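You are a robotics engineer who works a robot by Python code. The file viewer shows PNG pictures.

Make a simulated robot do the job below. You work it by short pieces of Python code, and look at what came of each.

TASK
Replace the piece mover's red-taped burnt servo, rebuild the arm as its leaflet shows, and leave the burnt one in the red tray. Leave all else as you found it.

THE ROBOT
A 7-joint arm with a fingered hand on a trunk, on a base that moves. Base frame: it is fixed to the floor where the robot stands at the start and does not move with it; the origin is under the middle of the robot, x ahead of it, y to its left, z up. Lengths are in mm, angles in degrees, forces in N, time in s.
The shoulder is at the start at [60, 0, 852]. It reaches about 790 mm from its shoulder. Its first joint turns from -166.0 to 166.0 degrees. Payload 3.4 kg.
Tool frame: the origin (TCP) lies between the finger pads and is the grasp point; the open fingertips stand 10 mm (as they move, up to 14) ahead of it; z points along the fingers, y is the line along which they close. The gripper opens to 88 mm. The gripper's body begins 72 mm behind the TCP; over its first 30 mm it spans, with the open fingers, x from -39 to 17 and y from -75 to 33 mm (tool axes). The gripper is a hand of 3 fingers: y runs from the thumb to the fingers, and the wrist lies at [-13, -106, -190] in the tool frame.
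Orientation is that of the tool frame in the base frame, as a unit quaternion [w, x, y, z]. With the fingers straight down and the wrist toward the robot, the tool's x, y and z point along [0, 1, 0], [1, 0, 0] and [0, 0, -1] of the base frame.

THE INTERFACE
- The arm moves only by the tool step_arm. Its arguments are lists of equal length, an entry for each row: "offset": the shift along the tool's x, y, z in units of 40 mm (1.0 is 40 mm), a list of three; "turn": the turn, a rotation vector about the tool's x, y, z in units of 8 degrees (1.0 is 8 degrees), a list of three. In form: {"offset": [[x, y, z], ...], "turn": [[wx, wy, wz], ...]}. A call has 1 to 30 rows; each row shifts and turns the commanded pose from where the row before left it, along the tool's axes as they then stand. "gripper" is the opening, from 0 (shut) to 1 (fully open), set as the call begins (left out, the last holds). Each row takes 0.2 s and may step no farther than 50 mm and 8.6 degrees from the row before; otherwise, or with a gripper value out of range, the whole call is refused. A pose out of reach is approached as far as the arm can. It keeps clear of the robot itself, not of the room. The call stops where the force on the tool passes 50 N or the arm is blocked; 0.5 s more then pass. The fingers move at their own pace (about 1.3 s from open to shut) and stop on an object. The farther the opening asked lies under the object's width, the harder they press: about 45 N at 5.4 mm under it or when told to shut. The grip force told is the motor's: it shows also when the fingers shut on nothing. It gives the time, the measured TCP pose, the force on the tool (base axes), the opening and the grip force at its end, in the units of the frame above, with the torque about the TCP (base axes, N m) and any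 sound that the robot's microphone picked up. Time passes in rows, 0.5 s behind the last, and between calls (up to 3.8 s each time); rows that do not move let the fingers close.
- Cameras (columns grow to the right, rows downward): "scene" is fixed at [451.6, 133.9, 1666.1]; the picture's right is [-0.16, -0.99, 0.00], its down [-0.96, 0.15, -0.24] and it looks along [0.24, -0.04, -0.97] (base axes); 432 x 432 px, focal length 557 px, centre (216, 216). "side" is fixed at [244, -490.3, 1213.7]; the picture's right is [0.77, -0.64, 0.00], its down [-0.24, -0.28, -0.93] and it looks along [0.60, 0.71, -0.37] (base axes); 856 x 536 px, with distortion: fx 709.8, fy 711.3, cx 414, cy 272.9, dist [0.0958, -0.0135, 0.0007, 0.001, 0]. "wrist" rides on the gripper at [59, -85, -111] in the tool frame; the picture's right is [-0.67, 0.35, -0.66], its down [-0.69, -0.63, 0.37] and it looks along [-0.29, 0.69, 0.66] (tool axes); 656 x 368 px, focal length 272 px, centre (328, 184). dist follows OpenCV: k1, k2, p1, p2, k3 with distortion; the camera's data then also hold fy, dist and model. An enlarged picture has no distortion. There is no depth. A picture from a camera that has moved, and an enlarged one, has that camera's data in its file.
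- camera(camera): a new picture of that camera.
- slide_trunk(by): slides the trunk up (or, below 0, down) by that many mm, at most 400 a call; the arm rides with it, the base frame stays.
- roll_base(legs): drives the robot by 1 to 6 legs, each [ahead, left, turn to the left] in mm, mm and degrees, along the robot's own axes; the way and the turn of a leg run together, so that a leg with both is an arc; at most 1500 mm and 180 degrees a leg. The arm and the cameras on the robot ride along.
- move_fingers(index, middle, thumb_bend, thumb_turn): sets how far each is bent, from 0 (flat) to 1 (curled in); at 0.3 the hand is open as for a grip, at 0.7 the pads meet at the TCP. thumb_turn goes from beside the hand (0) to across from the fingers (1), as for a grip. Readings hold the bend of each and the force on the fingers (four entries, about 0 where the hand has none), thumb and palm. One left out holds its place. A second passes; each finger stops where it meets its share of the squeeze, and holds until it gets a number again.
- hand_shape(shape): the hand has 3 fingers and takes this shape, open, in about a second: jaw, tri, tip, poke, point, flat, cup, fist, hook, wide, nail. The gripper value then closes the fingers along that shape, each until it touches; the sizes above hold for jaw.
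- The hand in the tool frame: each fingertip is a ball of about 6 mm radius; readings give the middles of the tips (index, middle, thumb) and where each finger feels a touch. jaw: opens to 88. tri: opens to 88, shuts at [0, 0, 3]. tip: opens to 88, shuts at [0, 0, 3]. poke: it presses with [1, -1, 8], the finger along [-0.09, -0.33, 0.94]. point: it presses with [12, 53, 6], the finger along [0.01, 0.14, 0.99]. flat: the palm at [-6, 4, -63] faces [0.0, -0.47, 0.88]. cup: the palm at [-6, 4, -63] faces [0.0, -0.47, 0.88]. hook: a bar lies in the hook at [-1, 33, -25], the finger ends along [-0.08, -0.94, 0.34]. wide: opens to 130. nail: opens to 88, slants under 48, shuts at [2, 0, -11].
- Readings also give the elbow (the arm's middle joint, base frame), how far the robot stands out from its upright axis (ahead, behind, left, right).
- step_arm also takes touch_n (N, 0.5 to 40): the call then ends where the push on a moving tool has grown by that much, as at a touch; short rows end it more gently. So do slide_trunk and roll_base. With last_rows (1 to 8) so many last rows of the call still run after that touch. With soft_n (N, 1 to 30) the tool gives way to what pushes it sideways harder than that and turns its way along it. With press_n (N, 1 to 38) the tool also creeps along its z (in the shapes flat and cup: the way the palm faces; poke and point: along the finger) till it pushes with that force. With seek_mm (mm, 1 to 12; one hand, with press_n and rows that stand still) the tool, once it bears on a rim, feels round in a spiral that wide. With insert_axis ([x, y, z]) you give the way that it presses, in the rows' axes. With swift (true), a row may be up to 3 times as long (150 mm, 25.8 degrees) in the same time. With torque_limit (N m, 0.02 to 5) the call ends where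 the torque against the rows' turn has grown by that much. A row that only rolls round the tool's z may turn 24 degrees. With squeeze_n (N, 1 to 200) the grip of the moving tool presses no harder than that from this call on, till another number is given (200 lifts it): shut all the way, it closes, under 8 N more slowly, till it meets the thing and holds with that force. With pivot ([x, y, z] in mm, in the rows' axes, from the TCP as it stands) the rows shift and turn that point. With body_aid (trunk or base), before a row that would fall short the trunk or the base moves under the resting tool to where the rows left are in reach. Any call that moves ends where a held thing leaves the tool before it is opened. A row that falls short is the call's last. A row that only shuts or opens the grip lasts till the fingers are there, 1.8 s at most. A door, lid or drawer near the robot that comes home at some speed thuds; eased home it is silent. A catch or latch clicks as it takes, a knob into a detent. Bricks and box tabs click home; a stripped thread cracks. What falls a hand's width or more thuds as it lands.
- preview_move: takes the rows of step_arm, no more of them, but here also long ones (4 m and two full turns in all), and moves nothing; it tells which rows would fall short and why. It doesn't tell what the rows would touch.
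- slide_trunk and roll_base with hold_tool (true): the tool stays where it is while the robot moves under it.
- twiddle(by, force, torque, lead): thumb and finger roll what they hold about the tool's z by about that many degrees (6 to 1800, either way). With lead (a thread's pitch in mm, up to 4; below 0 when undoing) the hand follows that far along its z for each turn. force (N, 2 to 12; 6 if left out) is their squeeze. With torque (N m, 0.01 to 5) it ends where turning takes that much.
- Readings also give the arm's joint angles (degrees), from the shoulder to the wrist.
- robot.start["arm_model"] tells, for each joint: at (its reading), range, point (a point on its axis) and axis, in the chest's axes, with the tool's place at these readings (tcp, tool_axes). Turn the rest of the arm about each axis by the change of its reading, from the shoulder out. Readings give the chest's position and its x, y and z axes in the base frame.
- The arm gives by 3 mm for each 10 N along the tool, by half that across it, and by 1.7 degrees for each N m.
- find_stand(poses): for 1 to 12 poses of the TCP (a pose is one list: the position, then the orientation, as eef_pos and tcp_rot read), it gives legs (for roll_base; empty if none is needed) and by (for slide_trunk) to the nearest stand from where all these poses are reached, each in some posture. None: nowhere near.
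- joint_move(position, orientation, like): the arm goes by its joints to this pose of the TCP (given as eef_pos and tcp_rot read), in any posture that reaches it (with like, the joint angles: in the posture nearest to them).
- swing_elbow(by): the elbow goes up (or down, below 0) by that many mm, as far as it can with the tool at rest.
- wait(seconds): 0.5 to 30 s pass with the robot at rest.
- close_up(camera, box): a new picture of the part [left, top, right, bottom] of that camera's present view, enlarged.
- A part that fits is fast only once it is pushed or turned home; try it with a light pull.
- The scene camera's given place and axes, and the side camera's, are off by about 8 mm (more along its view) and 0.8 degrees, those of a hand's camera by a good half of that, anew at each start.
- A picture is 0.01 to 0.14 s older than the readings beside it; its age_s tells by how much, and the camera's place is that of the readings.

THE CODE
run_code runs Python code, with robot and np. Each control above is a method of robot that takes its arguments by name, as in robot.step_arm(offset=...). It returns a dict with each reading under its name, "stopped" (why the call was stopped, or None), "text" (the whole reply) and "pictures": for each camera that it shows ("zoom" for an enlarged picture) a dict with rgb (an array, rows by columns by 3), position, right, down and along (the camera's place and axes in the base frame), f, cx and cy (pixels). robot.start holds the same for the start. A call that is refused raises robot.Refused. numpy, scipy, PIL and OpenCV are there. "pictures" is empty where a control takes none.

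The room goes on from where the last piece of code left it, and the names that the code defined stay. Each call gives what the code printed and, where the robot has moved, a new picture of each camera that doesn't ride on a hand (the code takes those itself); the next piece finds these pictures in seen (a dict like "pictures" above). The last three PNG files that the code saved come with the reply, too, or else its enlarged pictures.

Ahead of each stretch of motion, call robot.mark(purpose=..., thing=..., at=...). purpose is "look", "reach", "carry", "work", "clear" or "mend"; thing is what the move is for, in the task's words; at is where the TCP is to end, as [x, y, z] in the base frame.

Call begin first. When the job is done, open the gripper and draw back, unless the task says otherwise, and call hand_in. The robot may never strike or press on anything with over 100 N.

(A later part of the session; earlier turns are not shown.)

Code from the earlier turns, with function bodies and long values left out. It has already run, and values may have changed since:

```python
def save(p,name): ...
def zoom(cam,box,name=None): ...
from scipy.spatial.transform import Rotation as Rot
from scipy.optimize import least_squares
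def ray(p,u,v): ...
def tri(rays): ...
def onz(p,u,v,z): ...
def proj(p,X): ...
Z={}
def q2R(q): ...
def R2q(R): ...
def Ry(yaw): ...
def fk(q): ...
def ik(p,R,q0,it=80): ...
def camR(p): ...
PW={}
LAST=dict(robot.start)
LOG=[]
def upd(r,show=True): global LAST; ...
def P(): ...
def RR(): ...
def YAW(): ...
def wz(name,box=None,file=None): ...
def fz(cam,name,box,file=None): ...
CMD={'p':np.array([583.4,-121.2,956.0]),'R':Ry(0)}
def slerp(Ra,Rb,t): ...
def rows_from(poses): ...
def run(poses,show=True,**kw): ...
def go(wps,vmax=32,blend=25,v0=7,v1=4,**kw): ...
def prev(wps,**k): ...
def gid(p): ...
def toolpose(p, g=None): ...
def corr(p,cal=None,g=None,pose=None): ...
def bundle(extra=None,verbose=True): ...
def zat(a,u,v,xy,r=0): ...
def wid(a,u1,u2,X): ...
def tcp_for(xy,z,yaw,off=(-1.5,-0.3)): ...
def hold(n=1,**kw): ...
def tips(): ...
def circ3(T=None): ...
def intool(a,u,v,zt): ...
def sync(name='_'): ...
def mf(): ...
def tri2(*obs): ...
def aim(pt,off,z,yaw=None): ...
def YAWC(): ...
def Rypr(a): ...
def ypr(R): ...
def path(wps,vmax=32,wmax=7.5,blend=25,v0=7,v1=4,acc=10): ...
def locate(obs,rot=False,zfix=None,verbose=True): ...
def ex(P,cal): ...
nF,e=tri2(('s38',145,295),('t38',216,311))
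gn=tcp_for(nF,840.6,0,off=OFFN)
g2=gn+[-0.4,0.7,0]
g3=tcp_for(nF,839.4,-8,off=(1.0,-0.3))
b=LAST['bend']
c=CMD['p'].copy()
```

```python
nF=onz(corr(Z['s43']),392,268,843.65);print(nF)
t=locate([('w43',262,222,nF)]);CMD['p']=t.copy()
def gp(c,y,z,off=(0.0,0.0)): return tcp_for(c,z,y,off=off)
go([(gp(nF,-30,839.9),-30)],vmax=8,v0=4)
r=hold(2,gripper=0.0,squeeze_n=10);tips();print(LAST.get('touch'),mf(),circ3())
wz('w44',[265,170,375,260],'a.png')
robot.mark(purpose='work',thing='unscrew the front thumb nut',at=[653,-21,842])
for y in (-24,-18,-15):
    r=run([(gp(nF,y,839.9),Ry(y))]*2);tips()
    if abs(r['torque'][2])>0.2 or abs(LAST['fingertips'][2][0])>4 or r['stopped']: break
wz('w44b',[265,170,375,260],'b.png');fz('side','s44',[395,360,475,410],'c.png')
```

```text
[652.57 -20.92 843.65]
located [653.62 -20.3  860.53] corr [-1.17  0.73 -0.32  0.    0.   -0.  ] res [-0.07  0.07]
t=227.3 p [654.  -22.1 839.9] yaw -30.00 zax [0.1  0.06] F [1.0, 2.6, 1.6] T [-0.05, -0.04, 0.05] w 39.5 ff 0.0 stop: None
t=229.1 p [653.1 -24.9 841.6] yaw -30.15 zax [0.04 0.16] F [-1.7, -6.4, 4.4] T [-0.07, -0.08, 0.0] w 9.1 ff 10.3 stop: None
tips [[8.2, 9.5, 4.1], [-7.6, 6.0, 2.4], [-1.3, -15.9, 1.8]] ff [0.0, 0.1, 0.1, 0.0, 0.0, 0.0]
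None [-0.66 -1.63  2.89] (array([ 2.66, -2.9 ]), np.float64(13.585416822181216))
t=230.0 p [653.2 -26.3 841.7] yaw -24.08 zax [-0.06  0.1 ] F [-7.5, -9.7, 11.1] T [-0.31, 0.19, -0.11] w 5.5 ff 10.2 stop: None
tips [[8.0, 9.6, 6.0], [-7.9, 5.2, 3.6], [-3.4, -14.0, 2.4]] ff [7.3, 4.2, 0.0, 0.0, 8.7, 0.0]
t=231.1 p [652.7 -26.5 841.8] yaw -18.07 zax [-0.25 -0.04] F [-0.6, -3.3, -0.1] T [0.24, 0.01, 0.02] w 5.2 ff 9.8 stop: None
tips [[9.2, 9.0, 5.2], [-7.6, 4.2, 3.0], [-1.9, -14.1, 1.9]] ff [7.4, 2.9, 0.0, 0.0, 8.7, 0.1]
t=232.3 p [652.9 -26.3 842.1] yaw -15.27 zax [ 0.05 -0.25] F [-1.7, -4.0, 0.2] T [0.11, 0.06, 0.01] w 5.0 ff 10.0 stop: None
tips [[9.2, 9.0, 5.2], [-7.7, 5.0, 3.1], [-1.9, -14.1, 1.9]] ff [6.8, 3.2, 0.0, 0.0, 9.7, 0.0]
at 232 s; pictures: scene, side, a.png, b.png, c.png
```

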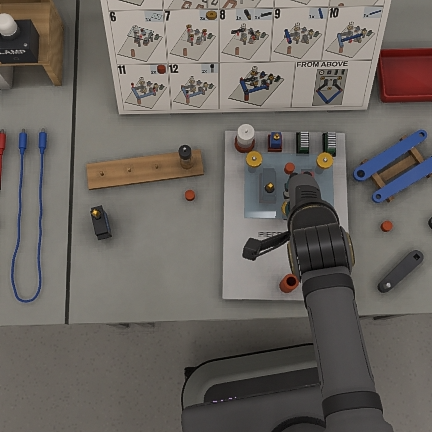

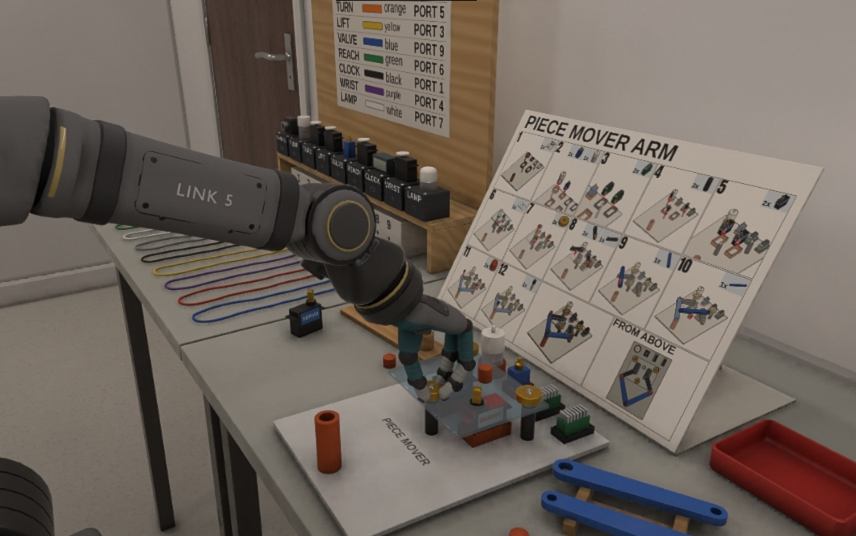

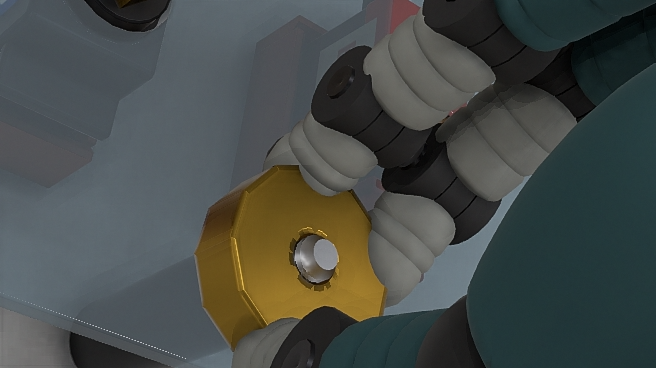

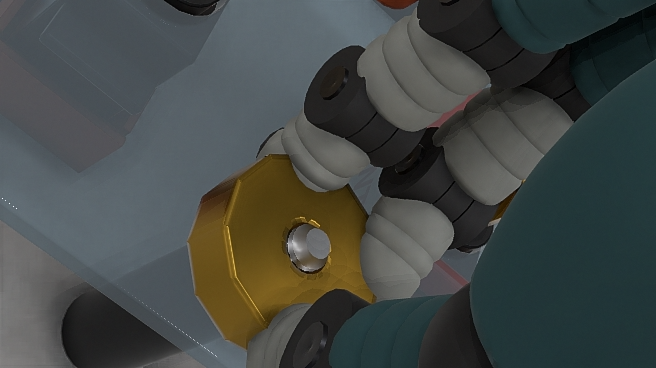

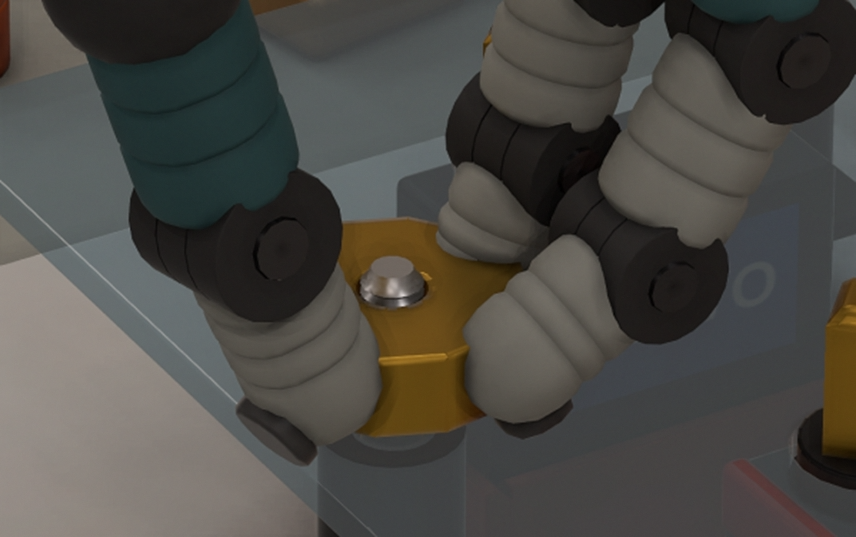

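```python
r=hold(2,gripper=0.36);tips();print(mf(),CMD['p'])
wz('w45',[265,170,375,260],'a.png');print(toolpose(Z['w45'])[0]);fz('side','s45',[395,360,475,410],'b.png')
for l in LOG[-6:-1]: print([x for x in l['text'].split('\n') if not any(x.startswith(k) for k in ('clock','eef','tcp','contact','torque','gripper','finger','shape','bend','joint','elbow','trunk','robot','stands','chest'))], l['joint angles'],l['chest position'])
```

```text
t=233.9 p [653.  -25.7 841.1] yaw -15.27 zax [ 0.12 -0.34] F [0.2, 0.3, -0.4] T [0.01, 0.03, -0.01] w 32.0 ff 0.1 stop: None
tips [[6.9, 22.4, 3.5], [-6.4, 21.9, 2.7], [0.9, -23.3, 3.1]] ff [0.0, 0.0, 0.0, 0.0, 0.0, 0.0]
[-0.33 -2.89  0.56] [652.57 -20.92 839.9 ]
[653.58 -25.92 841.44]
['touch: [-, [-12.6, 38.5, -4.1], -]'] [17.2, -10.0, 17.2, 121.4, -24.6, 38.0, 46.2] [203.3, 11.6, 850.9]
['mean force: [-0.66, -1.63, 2.89]'] [17.3, -10.0, 16.9, 121.3, -24.3, 38.0, 45.8] [203.0, 10.8, 850.9]
['touch: [[8.6, 9.1, 4.5], [-5.0, 6.5, 7.1], [-2.1, -13.6, 2.5]]'] [15.7, -10.7, 13.3, 122.0, -18.8, 35.3, 34.5] [202.8, 10.8, 850.9]
['touch: [[9.1, 9.2, 5.2], [-5.8, 4.6, 5.9], [-1.4, -12.7, 2.2]]'] [13.5, -10.9, 9.4, 122.3, -12.6, 33.3, 22.5] [202.8, 10.8, 850.9]
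['touch: [[8.5, 8.3, 5.3], [-5.6, 4.7, 6.2], [-2.7, -13.5, 1.7]]'] [12.4, -11.2, 7.5, 122.7, -9.7, 32.2, 17.1] [203.1, 10.8, 850.8]
at 234 s; pictures: scene, side, a.png, b.png
```

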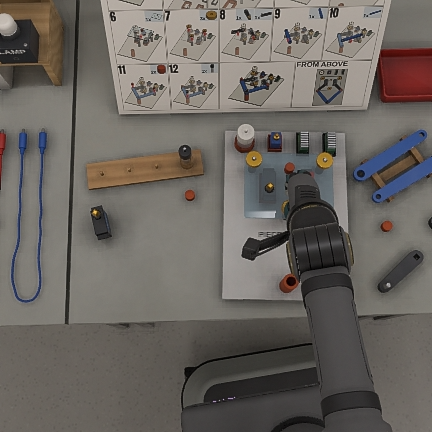

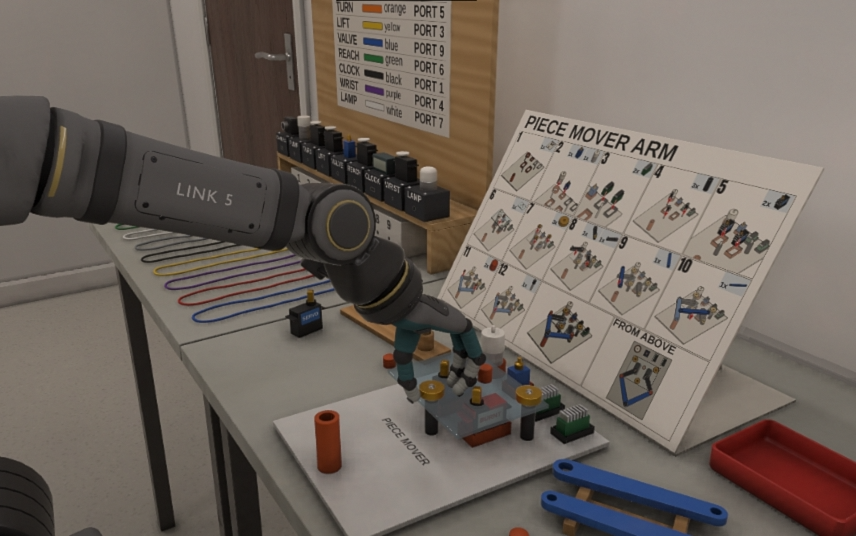

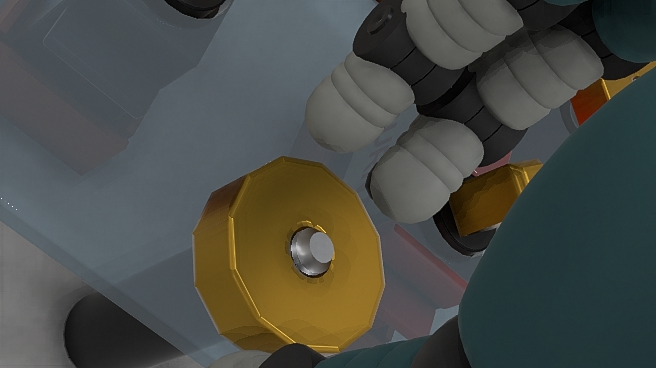

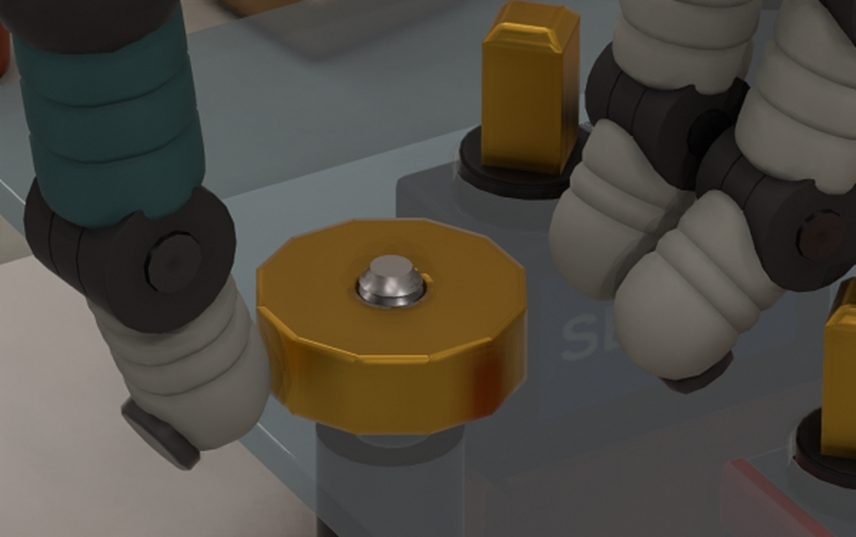

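```python
nF=onz(corr(Z['s45']),391,267,843.65);print(nF)
t=locate([('w45',321.5,247,nF)]);CMD['p']=t.copy();CMD['R']=toolpose(Z['w45'])[1]
r=run([(gp(nF,-15,840.3),Ry(-15))]*2)
wz('w46',[265,170,375,260],'a.png')
r=hold(2,gripper=0.0,squeeze_n=5);tips();print(LAST.get('touch'),mf(),circ3())
for ys in ([-11,-5,2,9,15],[21,28,35,41,45],[51,58,65,71,75]):
    r=run([(gp(nF,y,840.3+(y+15)/360*2),Ry(y)) for y in ys]);tips()
    if abs(r['torque'][2])>0.15 or abs(LAST['fingertips'][2][0])>3.5 or r['stopped'] or np.linalg.norm(r['contact_force'])>6: break
wz('w46b',[265,170,375,260],'b.png');fz('side','s46',[395,360,475,410],'c.png')
```

```text
[652.62 -20.73 843.65]
located [652.76 -25.3  841.12] corr [-0.82  0.63 -0.33 -0.   -0.    0.  ] res [-0.08  0.04]
t=234.9 p [652.6 -19.5 840.9] yaw -14.70 zax [-0.14  0.18] F [0.1, 0.4, 3.8] T [-0.05, -0.1, -0.01] w 32.2 ff 0.1 stop: None
t=236.3 p [653.9 -18.1 841. ] yaw -14.54 zax [-0.12  0.34] F [2.4, 1.7, 8.3] T [0.02, -0.29, -0.01] w 8.8 ff 3.7 stop: None
tips [[9.2, 6.2, 5.6], [-8.6, 13.2, 3.5], [1.2, -16.6, 2.9]] ff [0.0, 0.1, 0.0, 0.0, 0.1, 0.0]
None [0.94 0.63 4.18] (array([-4.25, -1.88]), np.float64(15.695898434080517))
t=237.9 p [653.3 -14.  840.5] yaw 15.59 zax [0.07 0.66] F [0.4, 7.1, 2.1] T [-0.04, 0.09, -0.04] w 1.4 ff 5.1 stop: None
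tips [[6.2, -0.4, 2.3], [-6.8, 7.6, 4.2], [3.1, -6.6, 1.2]] ff [0.0, 3.9, 0.1, 0.0, 6.2, 0.1]
at 238 s; pictures: scene, side, a.png, b.png, c.png
```

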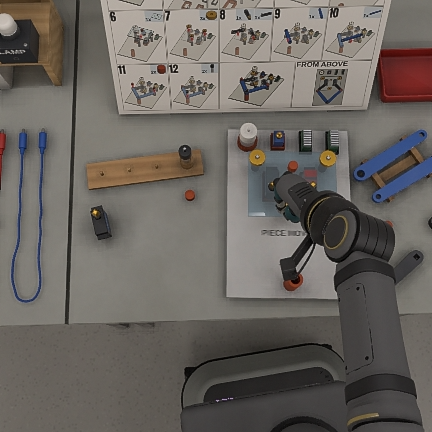

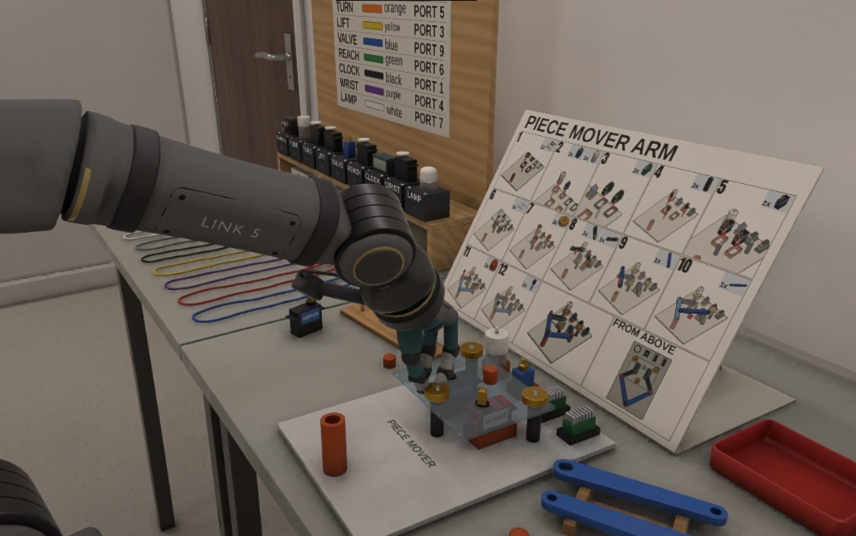

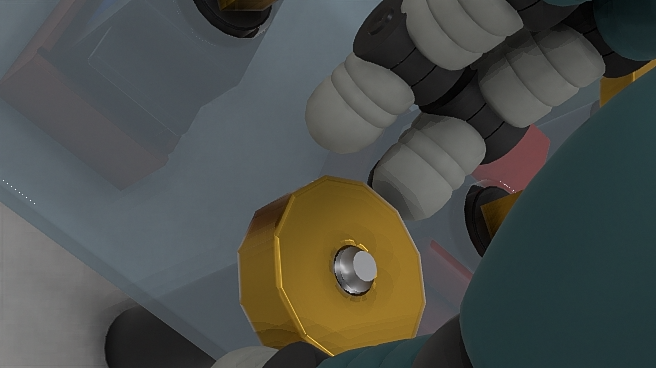

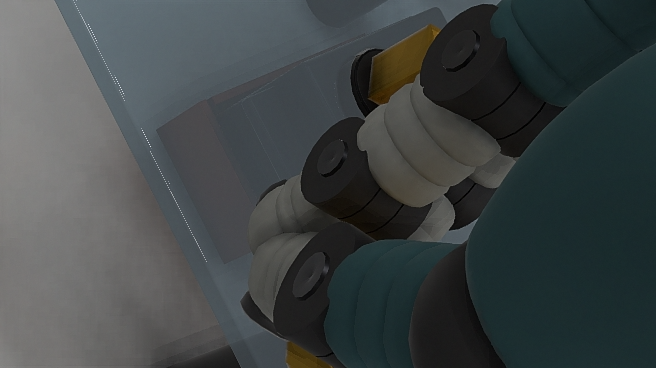

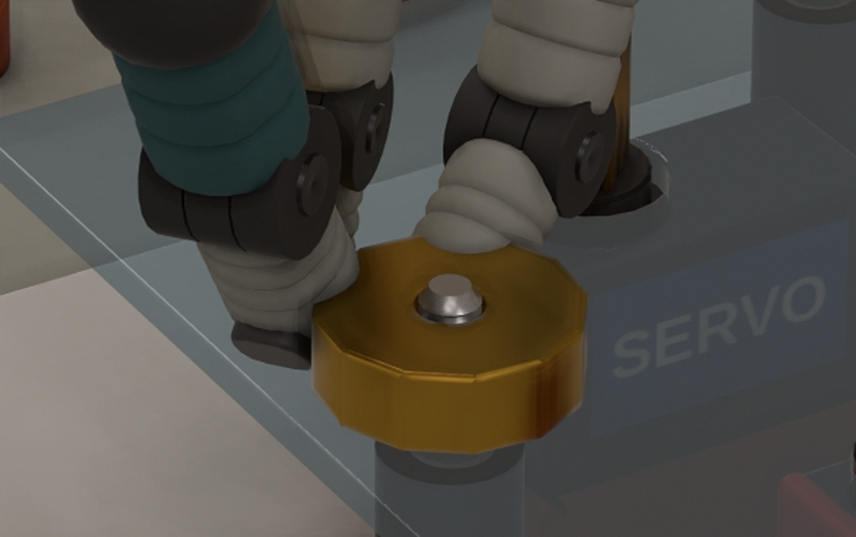

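```python
robot.mark(purpose='mend',thing='front thumb nut, grip anew',at=[654,-27,856])
c=CMD['p'].copy()
r=run([(c+[0,0,z],CMD['R']) for z in (0,1,4,9,14,17)],gripper=0.36);tips()
wz('w47',[230,170,380,300],'a.png');print(toolpose(Z['w47'])[0],CMD['p']);fz('side','s47',[410,335,560,430],'b.png');fz('scene','t47',[240,145,340,225],'c.png')
```

```text
t=241.4 p [653.5 -17.5 855.5] yaw 15.11 zax [0.07 0.09] F [0.0, -0.4, 0.4] T [0.0, 0.01, -0.02] w 32.5 ff 0.0 stop: None
tips [[7.8, 21.5, 2.9], [-7.4, 21.7, 2.0], [0.5, -23.0, 2.2]] ff [0.0, 0.0, 0.0, 0.1, 0.1, 0.1]
[653.88 -18.04 855.8 ] [652.62 -20.73 857.47]
at 241 s; pictures: scene, side, a.png, b.png, c.png
```

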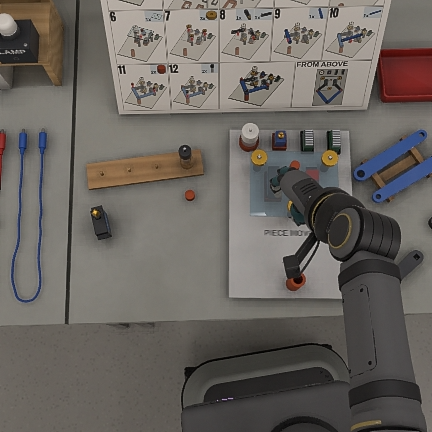

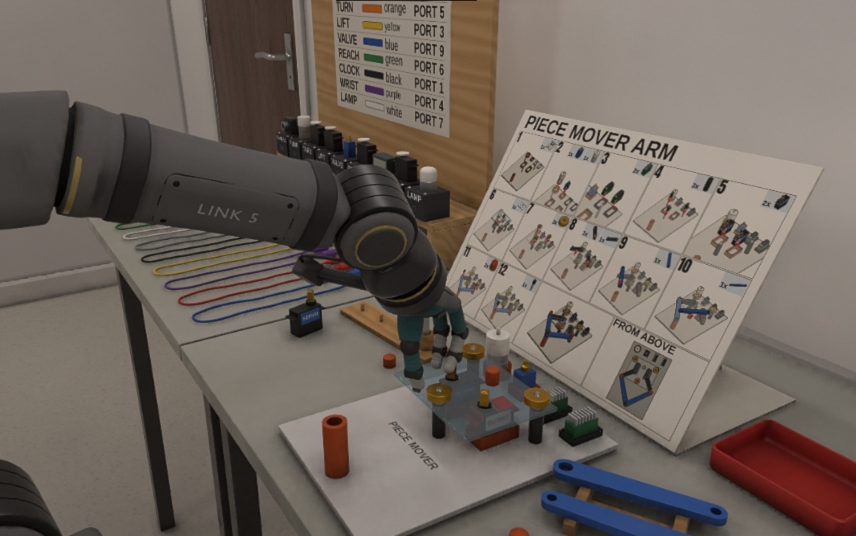

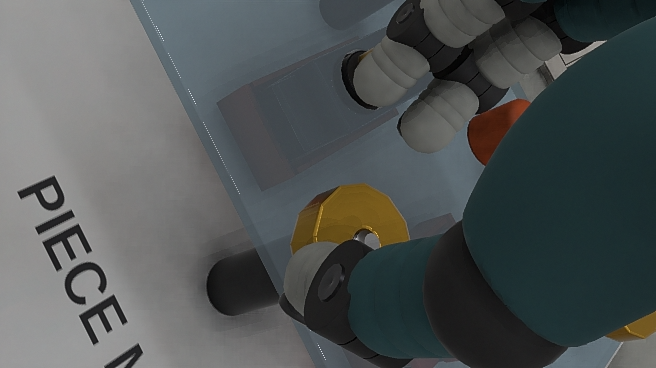

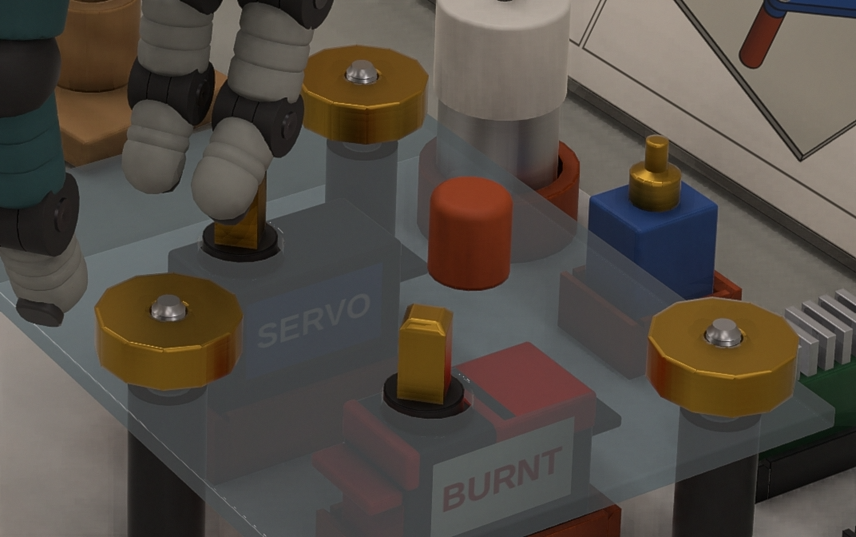

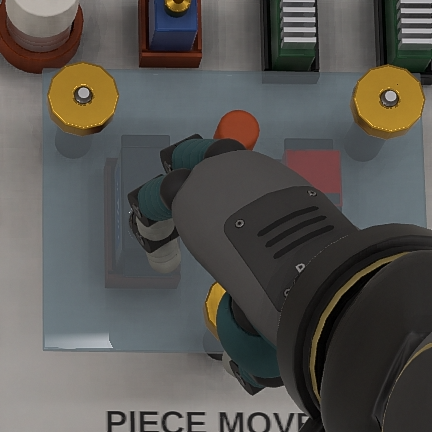

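```python
nF=onz(corr(Z['s47']),168,300.5,843.65)
nL,e=tri2(('s47',362,66),('t47',83.5,93));nR,e2=tri2(('s47',724,324),('t47',390,97));print(nF,nL,nR,e,e2)
def basefit(pts):
    """rigid 2D motion of the base plate since the second survey"""
    A=np.array([PW[k][:2] for k in pts]);B=np.array([v[:2] for v in pts.values()]);a=A-A.mean(0);b=B-B.mean(0)
    th=np.arctan2((a[:,0]*b[:,1]-a[:,1]*b[:,0]).sum(),(a*b).sum());R=np.array([[np.cos(th),-np.sin(th)],[np.sin(th),np.cos(th)]])
    print('base turn',np.degrees(th),'shift',B.mean(0)-A.mean(0),'res',(a@R.T-b).ravel())
    return (lambda X: np.r_[R@(np.array(X[:2])-A.mean(0))+B.mean(0),X[2]]),np.degrees(th)
BF,BTH=basefit({'studF2':nF,'studL2':nL,'studR2':nR});nF=BF(PW['studF2'])
t=locate([('w47',370,239,nF)])
c=corr(Z['s47']);print('tip check',[proj(c,t+RR()@np.array(LAST['fingertips'][i])) for i in (0,1)])
CMD['p']=t.copy();CMD['R']=toolpose(Z['w47'])[1]
go([(gp(nF,-10,855),-10),(gp(nF,-10,841.6),-10)],vmax=10,v0=5,blend=4,v1=2);hold(2);tips()
wz('w48',[265,170,375,260],'a.png');print(toolpose(Z['w48'])[0],CMD['p']);fz('side','s48',[400,360,480,410],'b.png')
```

```text
[654.26 -29.96 843.65] [740.71  10.93 843.49] [721.7  -97.32 843.7 ] [0.14020457515799037, 0.1402045751581613] [0.02797224312664806, 0.027972243126674987]
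base turn 0.5480615157821705 shift [ 1.8  -8.05] res [ 0.2   0.08 -0.19 -0.05 -0.02 -0.03]
located [653.23 -19.1  855.75] corr [-0.65 -1.06 -0.05 -0.    0.   -0.  ] res [0.01 0.07]
tip check [array([153.42, 169.05]), array([225.57, 188.18])]
t=242.9 p [655.7 -29.5 842.6] yaw -9.98 zax [0.1  0.24] F [-0.8, 0.3, -0.9] T [0.0, -0.02, 0.01] w 32.5 ff 0.1 stop: None
t=243.3 p [655.7 -29.4 842.7] yaw -9.98 zax [0.26 0.22] F [-0.6, -0.3, 0.9] T [0.0, 0.02, -0.02] w 32.5 ff 0.1 stop: None
tips [[7.8, 21.5, 2.9], [-7.4, 21.7, 2.0], [0.5, -23.0, 2.2]] ff [0.0, 0.0, 0.1, 0.0, 0.0, 0.0]
[655.74 -29.23 842.42] [654.47 -29.88 841.6 ]
at 243 s; pictures: scene, side, a.png, b.png
```

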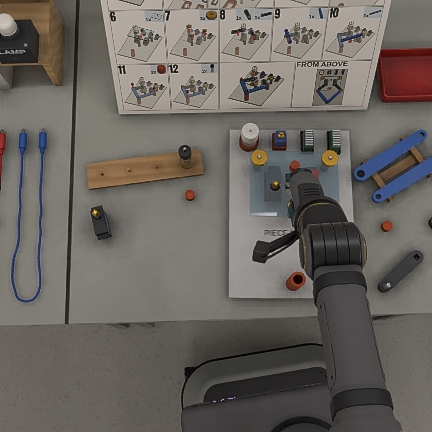

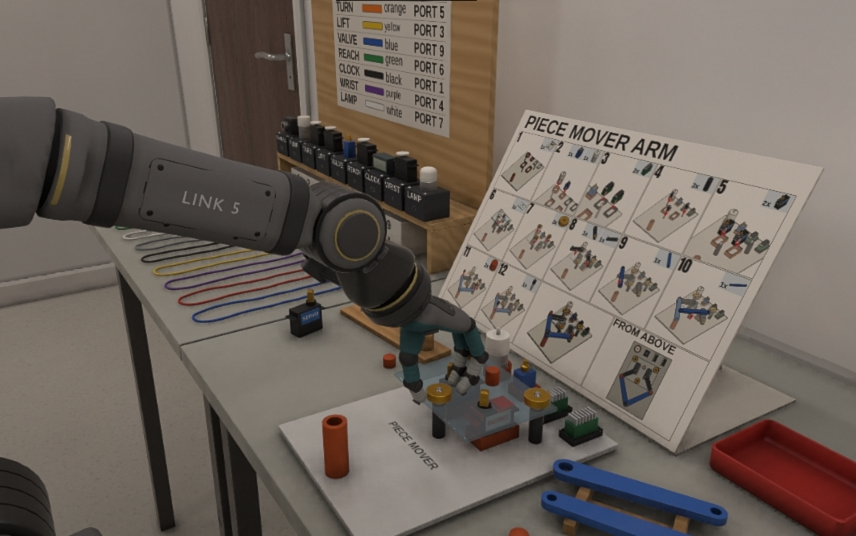

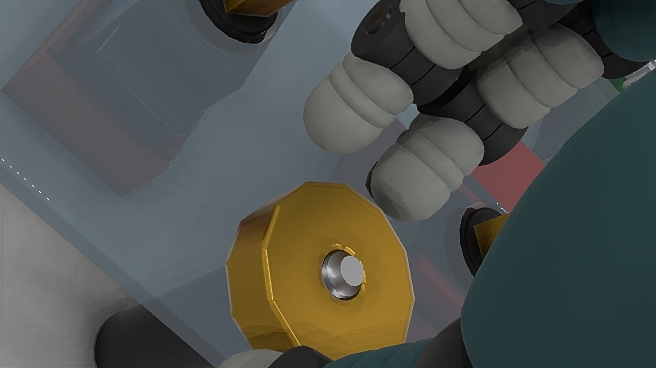

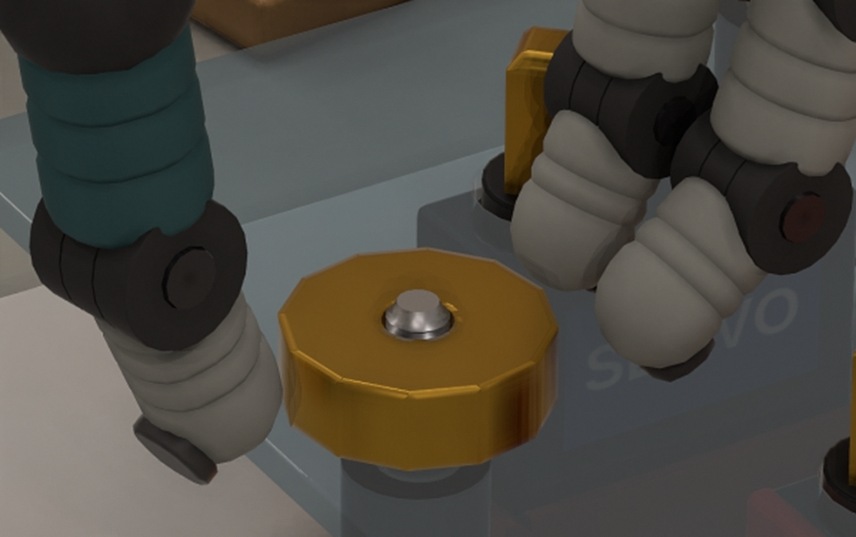

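```python
def locate2(wobs,sobs):
    p=Z[wobs[0][0]];t0,Rt=toolpose(p)
    def res(x):
        out=[]
        for a,u,v,X in wobs:
            c=corr(Z[a],pose=(t0+x,Rt));mm=np.linalg.norm(np.array(X)-c['position'])/c['f'];out+=list((proj(c,X)-[u,v])*mm/0.25)
        for a,u,v,pt in sobs:
            c=corr(Z[a]);X=t0+x+Rt@np.array(pt);mm=np.linalg.norm(X-c['position'])/c['f'];out+=list((proj(c,X)-[u,v])*mm/0.8)
        return np.r_[out,x/[1.2,1.2,.8]]
    s=least_squares(res,np.zeros(3));print('located',t0+s.x,s.x,res(s.x)[:-3]);return t0+s.x
T=LAST['fingertips']
t=locate2([('w48',352,270,nF)],[('s48',660,312,T[1]),('s48',570,236,T[0]),('s48',224,402,T[2])])
print(RR().T@(nF-t))
for a,u,v,z in [('w40',347,257,842.0),('w42',347,255,840.2),('w46',365,265,840.9),('w48',352,270,842.4),('w44',326,254,841.6)]: print(a,intool(a,u,v,z-843.65))
```

```text
located [655.5  -29.1  841.11] [-0.24  0.14 -1.31] [-0.86  0.51  0.19 -0.37  0.11  1.03 -2.47  0.03]
[-0.94 -0.87 -2.56]
w40 [-0.13  1.13 -1.65]
w42 [ 0.98 -0.08 -3.45]
w46 [-2.44  1.33 -2.75]
w48 [-1.83  0.46 -1.25]
w44 [ 3.03 -1.17 -2.05]
at 243 s; pictures: none, as the robot has not moved
```

```python
CMD['p']=np.array([655.6,-29.0,841.6])
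g=gp(nF,-10,841.6,off=(0.1,-0.3))
r=run([(g,Ry(-10))]*2)
r=hold(4,gripper=0.21,squeeze_n=6);tips();print(LAST.get('touch'),mf(),circ3(),LAST['bend'])
for i in range(2): r=upd(robot.wait(seconds=0.5));tips()
wz('w49',[265,170,375,260],'a.png');fz('side','s49',[400,360,480,410],'b.png')
```

```text
t=243.9 p [655.5 -30.5 842.2] yaw -9.98 zax [0.26 0.22] F [-0.8, -0.3, 0.0] T [-0.03, -0.02, 0.0] w 32.5 ff 0.1 stop: None
t=246.0 p [654.3 -29.4 842.7] yaw -9.82 zax [-0.15  0.18] F [0.1, -1.3, 0.5] T [-0.02, 0.01, 0.0] w 19.3 ff 4.9 stop: None
tips [[7.9, 15.0, 2.9], [-6.2, 15.0, 4.0], [-0.3, -17.1, 2.2]] ff [0.8, 3.0, 0.0, 0.0, 3.7, 0.0]
[[4.7, 10.9, 2.9], [-5.4, 12.3, 4.0], [-0.3, -13.2, 2.2]] [-0.64 -0.28  0.06] (array([ 0.85, -0.3 ]), np.float64(16.842888311286536)) [0.61, 0.61, 0.61, 1.0]
t=246.5 p [654.4 -29.4 842.5] yaw -9.82 zax [-0.31  0.19] F [-0.2, -1.3, 0.8] T [0.03, -0.01, 0.01] w 20.2 ff 5.3 stop: None
tips [[7.2, 14.7, 2.8], [-6.8, 14.3, 2.4], [-0.3, -17.1, 2.2]] ff [1.6, 4.1, 0.0, 0.1, 4.5, 0.0]
t=247.0 p [654.4 -29.4 842.5] yaw -9.82 zax [-0.31  0.19] F [-0.4, -1.5, 1.0] T [0.0, 0.01, -0.01] w 20.1 ff 5.8 stop: None
tips [[7.2, 14.7, 2.8], [-6.8, 14.3, 2.4], [-0.3, -17.1, 2.2]] ff [1.7, 4.2, 0.0, 0.0, 4.7, 0.1]
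at 247 s; pictures: scene, side, a.png, b.png
```

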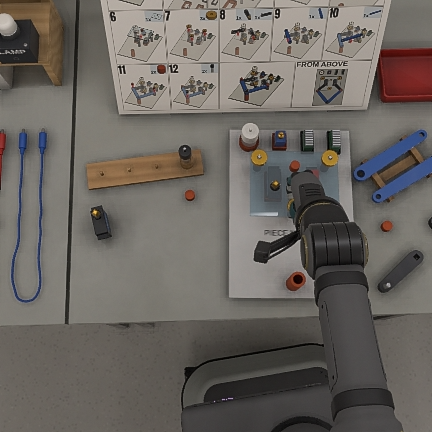

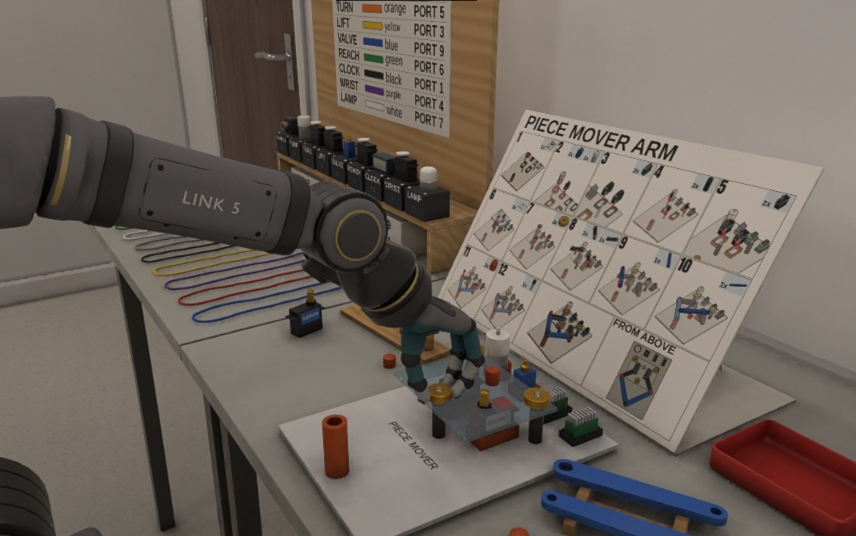

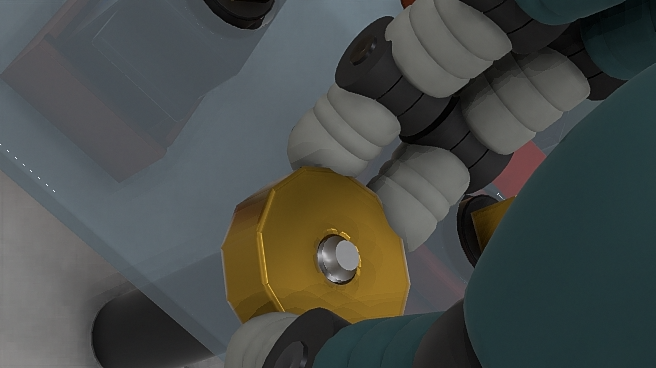

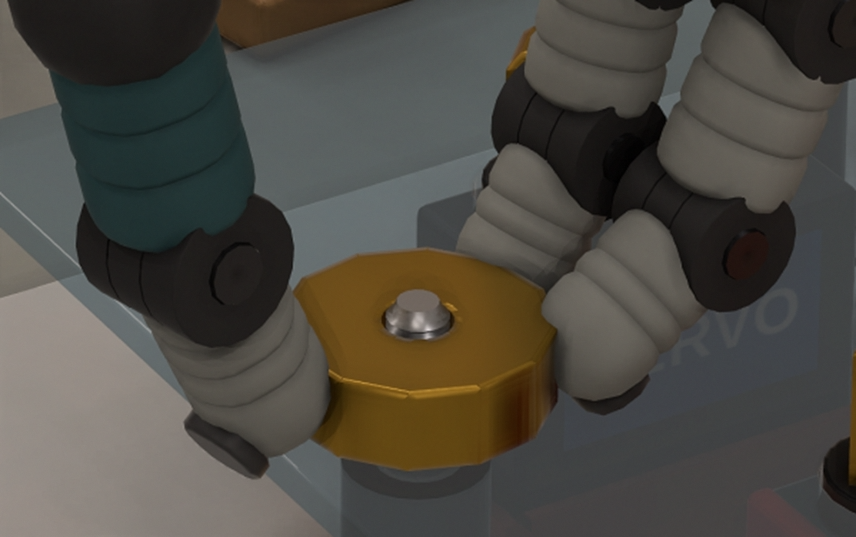

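```python
robot.mark(purpose='work',thing='unscrew the front thumb nut',at=[654,-30,842])
g=CMD['p'].copy()
for ys in ([-7,-2,4,10,15,20],[24,30,37,43,48,50],[54,60,67,73,78,80]):
    r=run([(g+[0,0,(y+10)/360*2],Ry(y)) for y in ys]);tips()
    if abs(r['torque'][2])>0.12 or abs(LAST['fingertips'][2][0])>3 or r['stopped'] or np.linalg.norm(r['contact_force'])>4.5: break
wz('w50',[265,170,375,260],'a.png');fz('side','s50',[400,360,480,410],'b.png')
```

```text
t=249.0 p [654.4 -29.2 842.7] yaw 20.20 zax [0.01 0.41] F [-1.4, -0.9, 0.0] T [0.05, 0.01, -0.04] w 20.0 ff 5.1 stop: None
tips [[7.2, 14.7, 2.8], [-6.8, 14.3, 2.4], [-0.3, -17.1, 2.2]] ff [1.4, 4.0, 0.1, 0.0, 4.7, 0.1]
t=251.0 p [654.3 -29.4 842.7] yaw 49.87 zax [0.08 0.22] F [0.3, -0.8, -0.3] T [-0.01, 0.01, -0.02] w 19.9 ff 5.5 stop: None
tips [[7.2, 14.7, 2.8], [-6.8, 14.3, 2.4], [-0.3, -17.1, 2.2]] ff [1.8, 4.8, 0.0, 0.0, 5.8, 0.1]
t=252.6 p [654.  -29.3 842.6] yaw 80.13 zax [-0.11  0.01] F [-1.8, -0.4, 1.1] T [0.02, 0.02, -0.01] w 19.9 ff 5.8 stop: None
tips [[7.2, 14.7, 2.8], [-6.8, 14.3, 2.4], [-0.6, -16.8, 2.1]] ff [2.0, 4.1, 0.0, 0.0, 6.1, 0.0]
at 253 s; pictures: scene, side, a.png, b.png
```

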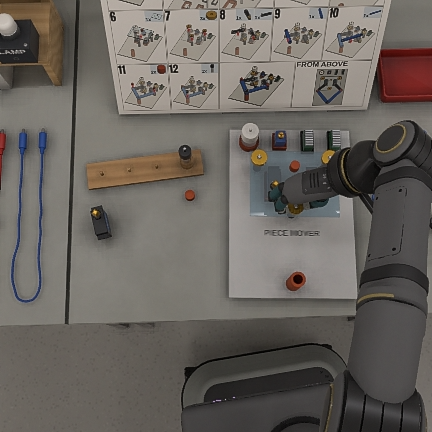

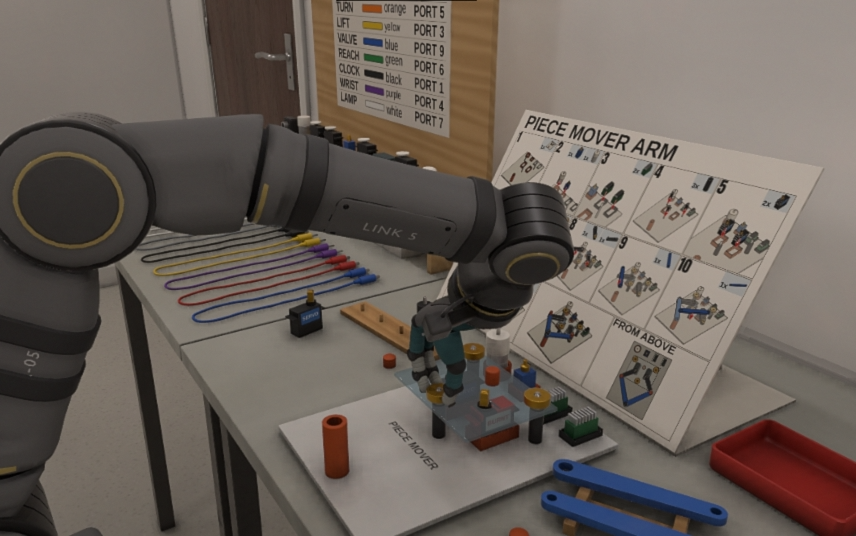

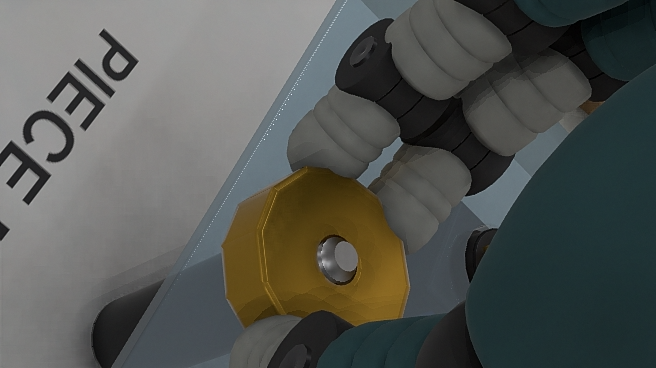

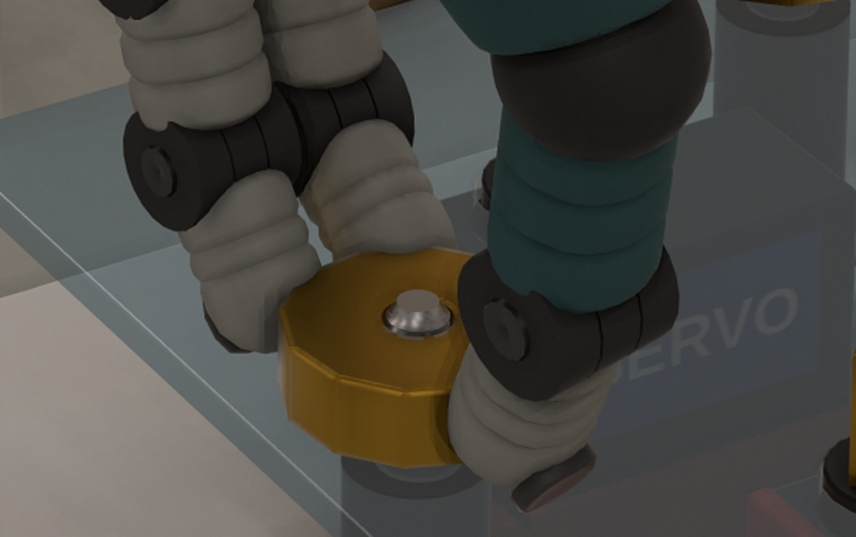

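```python
g=CMD['p'].copy()
r=run([(g+[0,0,2.0],Ry(80))]*4);print(mf());tips()
wz('w51',[265,170,375,260],'a.png');fz('side','s51',[400,360,480,410],'b.png')
off,tr=rows_from([(g,Ry(y)) for y in np.arange(88,140,8)]);print(robot.preview_move(offset=off,turn=tr)['text'])
off,tr=rows_from([(g,Ry(y)) for y in np.arange(72,-140,-8)]);print(robot.preview_move(offset=off,turn=tr)['text'])
print(r['text'])
```

```text
t=253.5 p [653.4 -31.  842.5] yaw 80.13 zax [-0.11  0.01] F [-0.3, -0.8, -2.8] T [-0.05, -0.01, -0.02] w 19.9 ff 5.8 stop: None
[ 0.11 -0.71 -2.51]
tips [[7.2, 14.7, 2.8], [-6.8, 14.3, 2.4], [0.0, -17.1, 2.2]] ff [1.7, 3.7, 0.0, 0.0, 5.5, 0.0]
every row is in reach
fingertips at the last pose, as now bent (base frame): [[638.0, -25.0, 839.0], [648.0, -14.0, 839.0], [666.0, -42.0, 840.0]]
every row is in reach
fingertips at the last pose, as now bent (base frame): [[648.0, -45.0, 839.0], [638.0, -35.0, 839.0], [666.0, -18.0, 840.0]]
clock: 253.5
eef_pos: [653.4, -31.0, 842.5]
tcp_rot: [-0.001, 0.086, 0.996, 0.0]
contact_force: [-0.3, -0.8, -2.8]
mean force: [0.11, -0.71, -2.51]
torque: [-0.05, -0.01, -0.02]
gripper_width: 19.9
finger_force: 5.8
shape: tri
bend: [0.62, 0.62, 0.6, 1.0]
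finger forces: [1.7, 3.7, 0.0, 0.0, 5.5, 0.0]
fingertips: [[7.2, 14.7, 2.8], [-6.8, 14.3, 2.4], [0.0, -17.1, 2.2]]
touch: [[5.0, 11.0, 2.7], [-5.2, 12.3, 3.4], [-0.3, -13.1, 1.9]]
joint angles: [5.7, 16.7, -18.3, 91.3, 41.1, 85.2, -111.9]
elbow: [364.1, -11.3, 1090.7]
joints allow a turn about the tool's z of: [230.0, -60.0]
trunk travel left (down, up): [-325.0, 265.0]
robot x, y, heading: [202.3, 13.4, 0.1]
stands out: [500.0, 252.0, 245.0, 245.0]
chest position: [203.7, 10.0, 851.1]
chest axes: [[1.0, 0.0, 0.0001], [0.0, 1.0, -0.0002], [-0.0001, 0.0002, 1.0]]
at 254 s; pictures: scene, side, a.png, b.png
```

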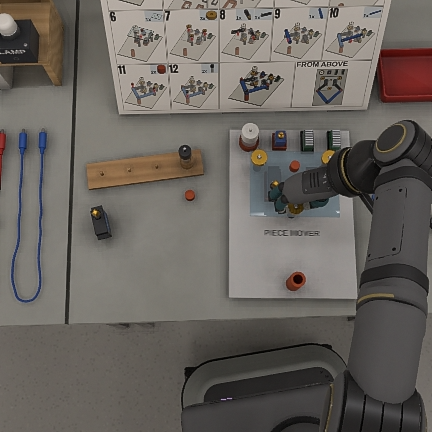

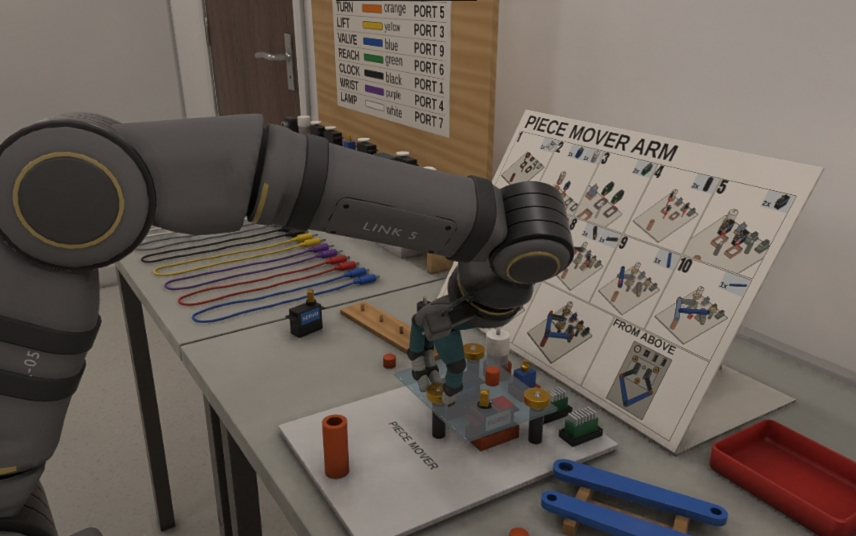

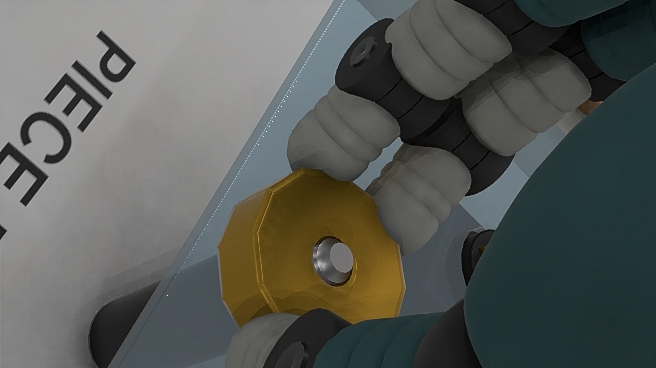

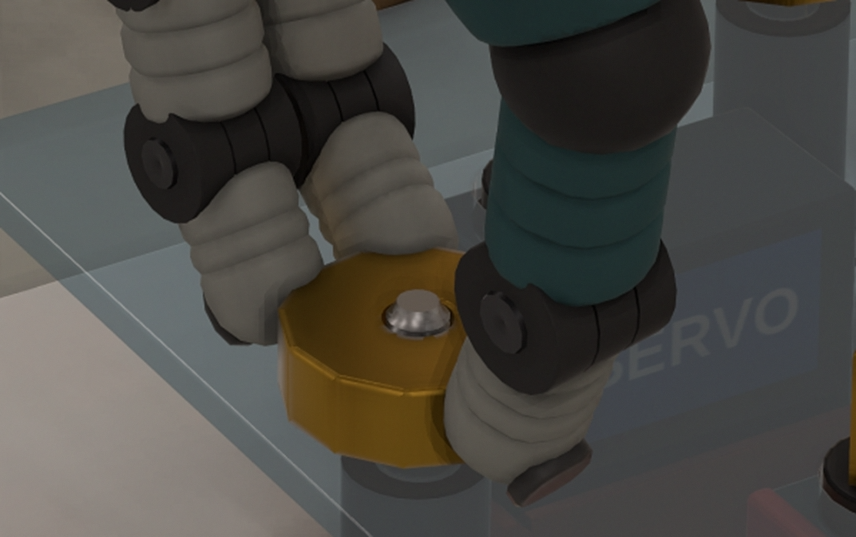

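```python
def raw(offs,turns,show=True,**kw):
    r=upd(robot.step_arm(offset=[[float(a) for a in o] for o in offs],turn=[[float(a) for a in t] for t in turns],**kw),show)
    if r['stopped']: print('STOPPED',r['stopped']);CMD['lost']=True
    else:
        for o,t in zip(offs,turns):
            CMD['p']=CMD['p']+CMD['R']@np.array(o)*40;CMD['R']=CMD['R']@Rot.from_rotvec(np.radians(np.array(t)*8)).as_matrix()
    return r
def rollrows(dyaw,step):
    n=int(np.ceil(abs(dyaw)/step))+1
    w=np.ones(n);w[0]=w[-1]=0.5;w*=dyaw/w.sum()
    return [[0,0,0]]*n,[[0,0,-a/8] for a in w]
Z3=[0,0,0]
def back(y,dz,dxy=(0,0),step=20,op=0.34):
    """open, and swing back to heading y"""
    o,t=rollrows(y-YAWC(),step)
    sh=CMD['R'].T@np.r_[dxy,dz]/40
    return raw([Z3,sh]+o+[Z3],[Z3,Z3]+t+[Z3],gripper=op)
def close_nut(v=0.21,sq=6):
    r=raw([Z3]*3,[Z3]*3,gripper=v,squeeze_n=sq);c,rad=circ3();ff=LAST['finger forces']
    ok=abs(c[0])<2.2 and rad>15 and np.linalg.norm(mf())<4 and ff[4]>2
    print('   grip',c,round(rad,1),ff,mf(),ok);return ok
def stroke(y,dz,step=13,**kw):
    o,t=rollrows(y-YAWC(),step)
    r=raw([[0,0,-dz/40]]+o+[Z3]*3,[Z3]+t+[Z3]*3,**kw);c,rad=circ3();print('   end',c,round(rad,1),LAST['finger forces'],mf());return r
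back(-80,-1.8)
wz('w52',[265,170,375,260],'a.png')
if close_nut(): stroke(100,2.0)
wz('w52b',[265,170,375,260],'b.png');fz('side','s52',[400,360,480,410],'c.png')
```

```text
t=257.2 p [652.6 -28.9 841. ] yaw -80.02 zax [-0.13  0.22] F [0.1, 0.6, 0.2] T [0.04, 0.05, 0.0] w 29.5 ff 0.0 stop: None
t=258.6 p [652.4 -29.1 840.8] yaw -80.02 zax [-0.25  0.21] F [0.8, -0.8, 0.1] T [0.05, -0.01, 0.04] w 21.3 ff 6.5 stop: None
   grip [0.52 0.32] 16.7 [2.7, 2.4, 0.0, 0.0, 4.6, 0.0] [-0.07 -0.34 -0.2 ] True
t=262.4 p [652.6 -30.3 843.9] yaw 100.33 zax [-0.17  0.56] F [-0.5, -4.0, -0.5] T [-0.02, 0.0, 0.01] w 19.9 ff 6.4 stop: None
   end [ 0.61 -0.42] 16.8 [1.2, 2.1, 0.0, 0.0, 6.0, 0.1] [-0.27 -3.32 -0.58]
at 262 s; pictures: scene, side, a.png, b.png, c.png
```

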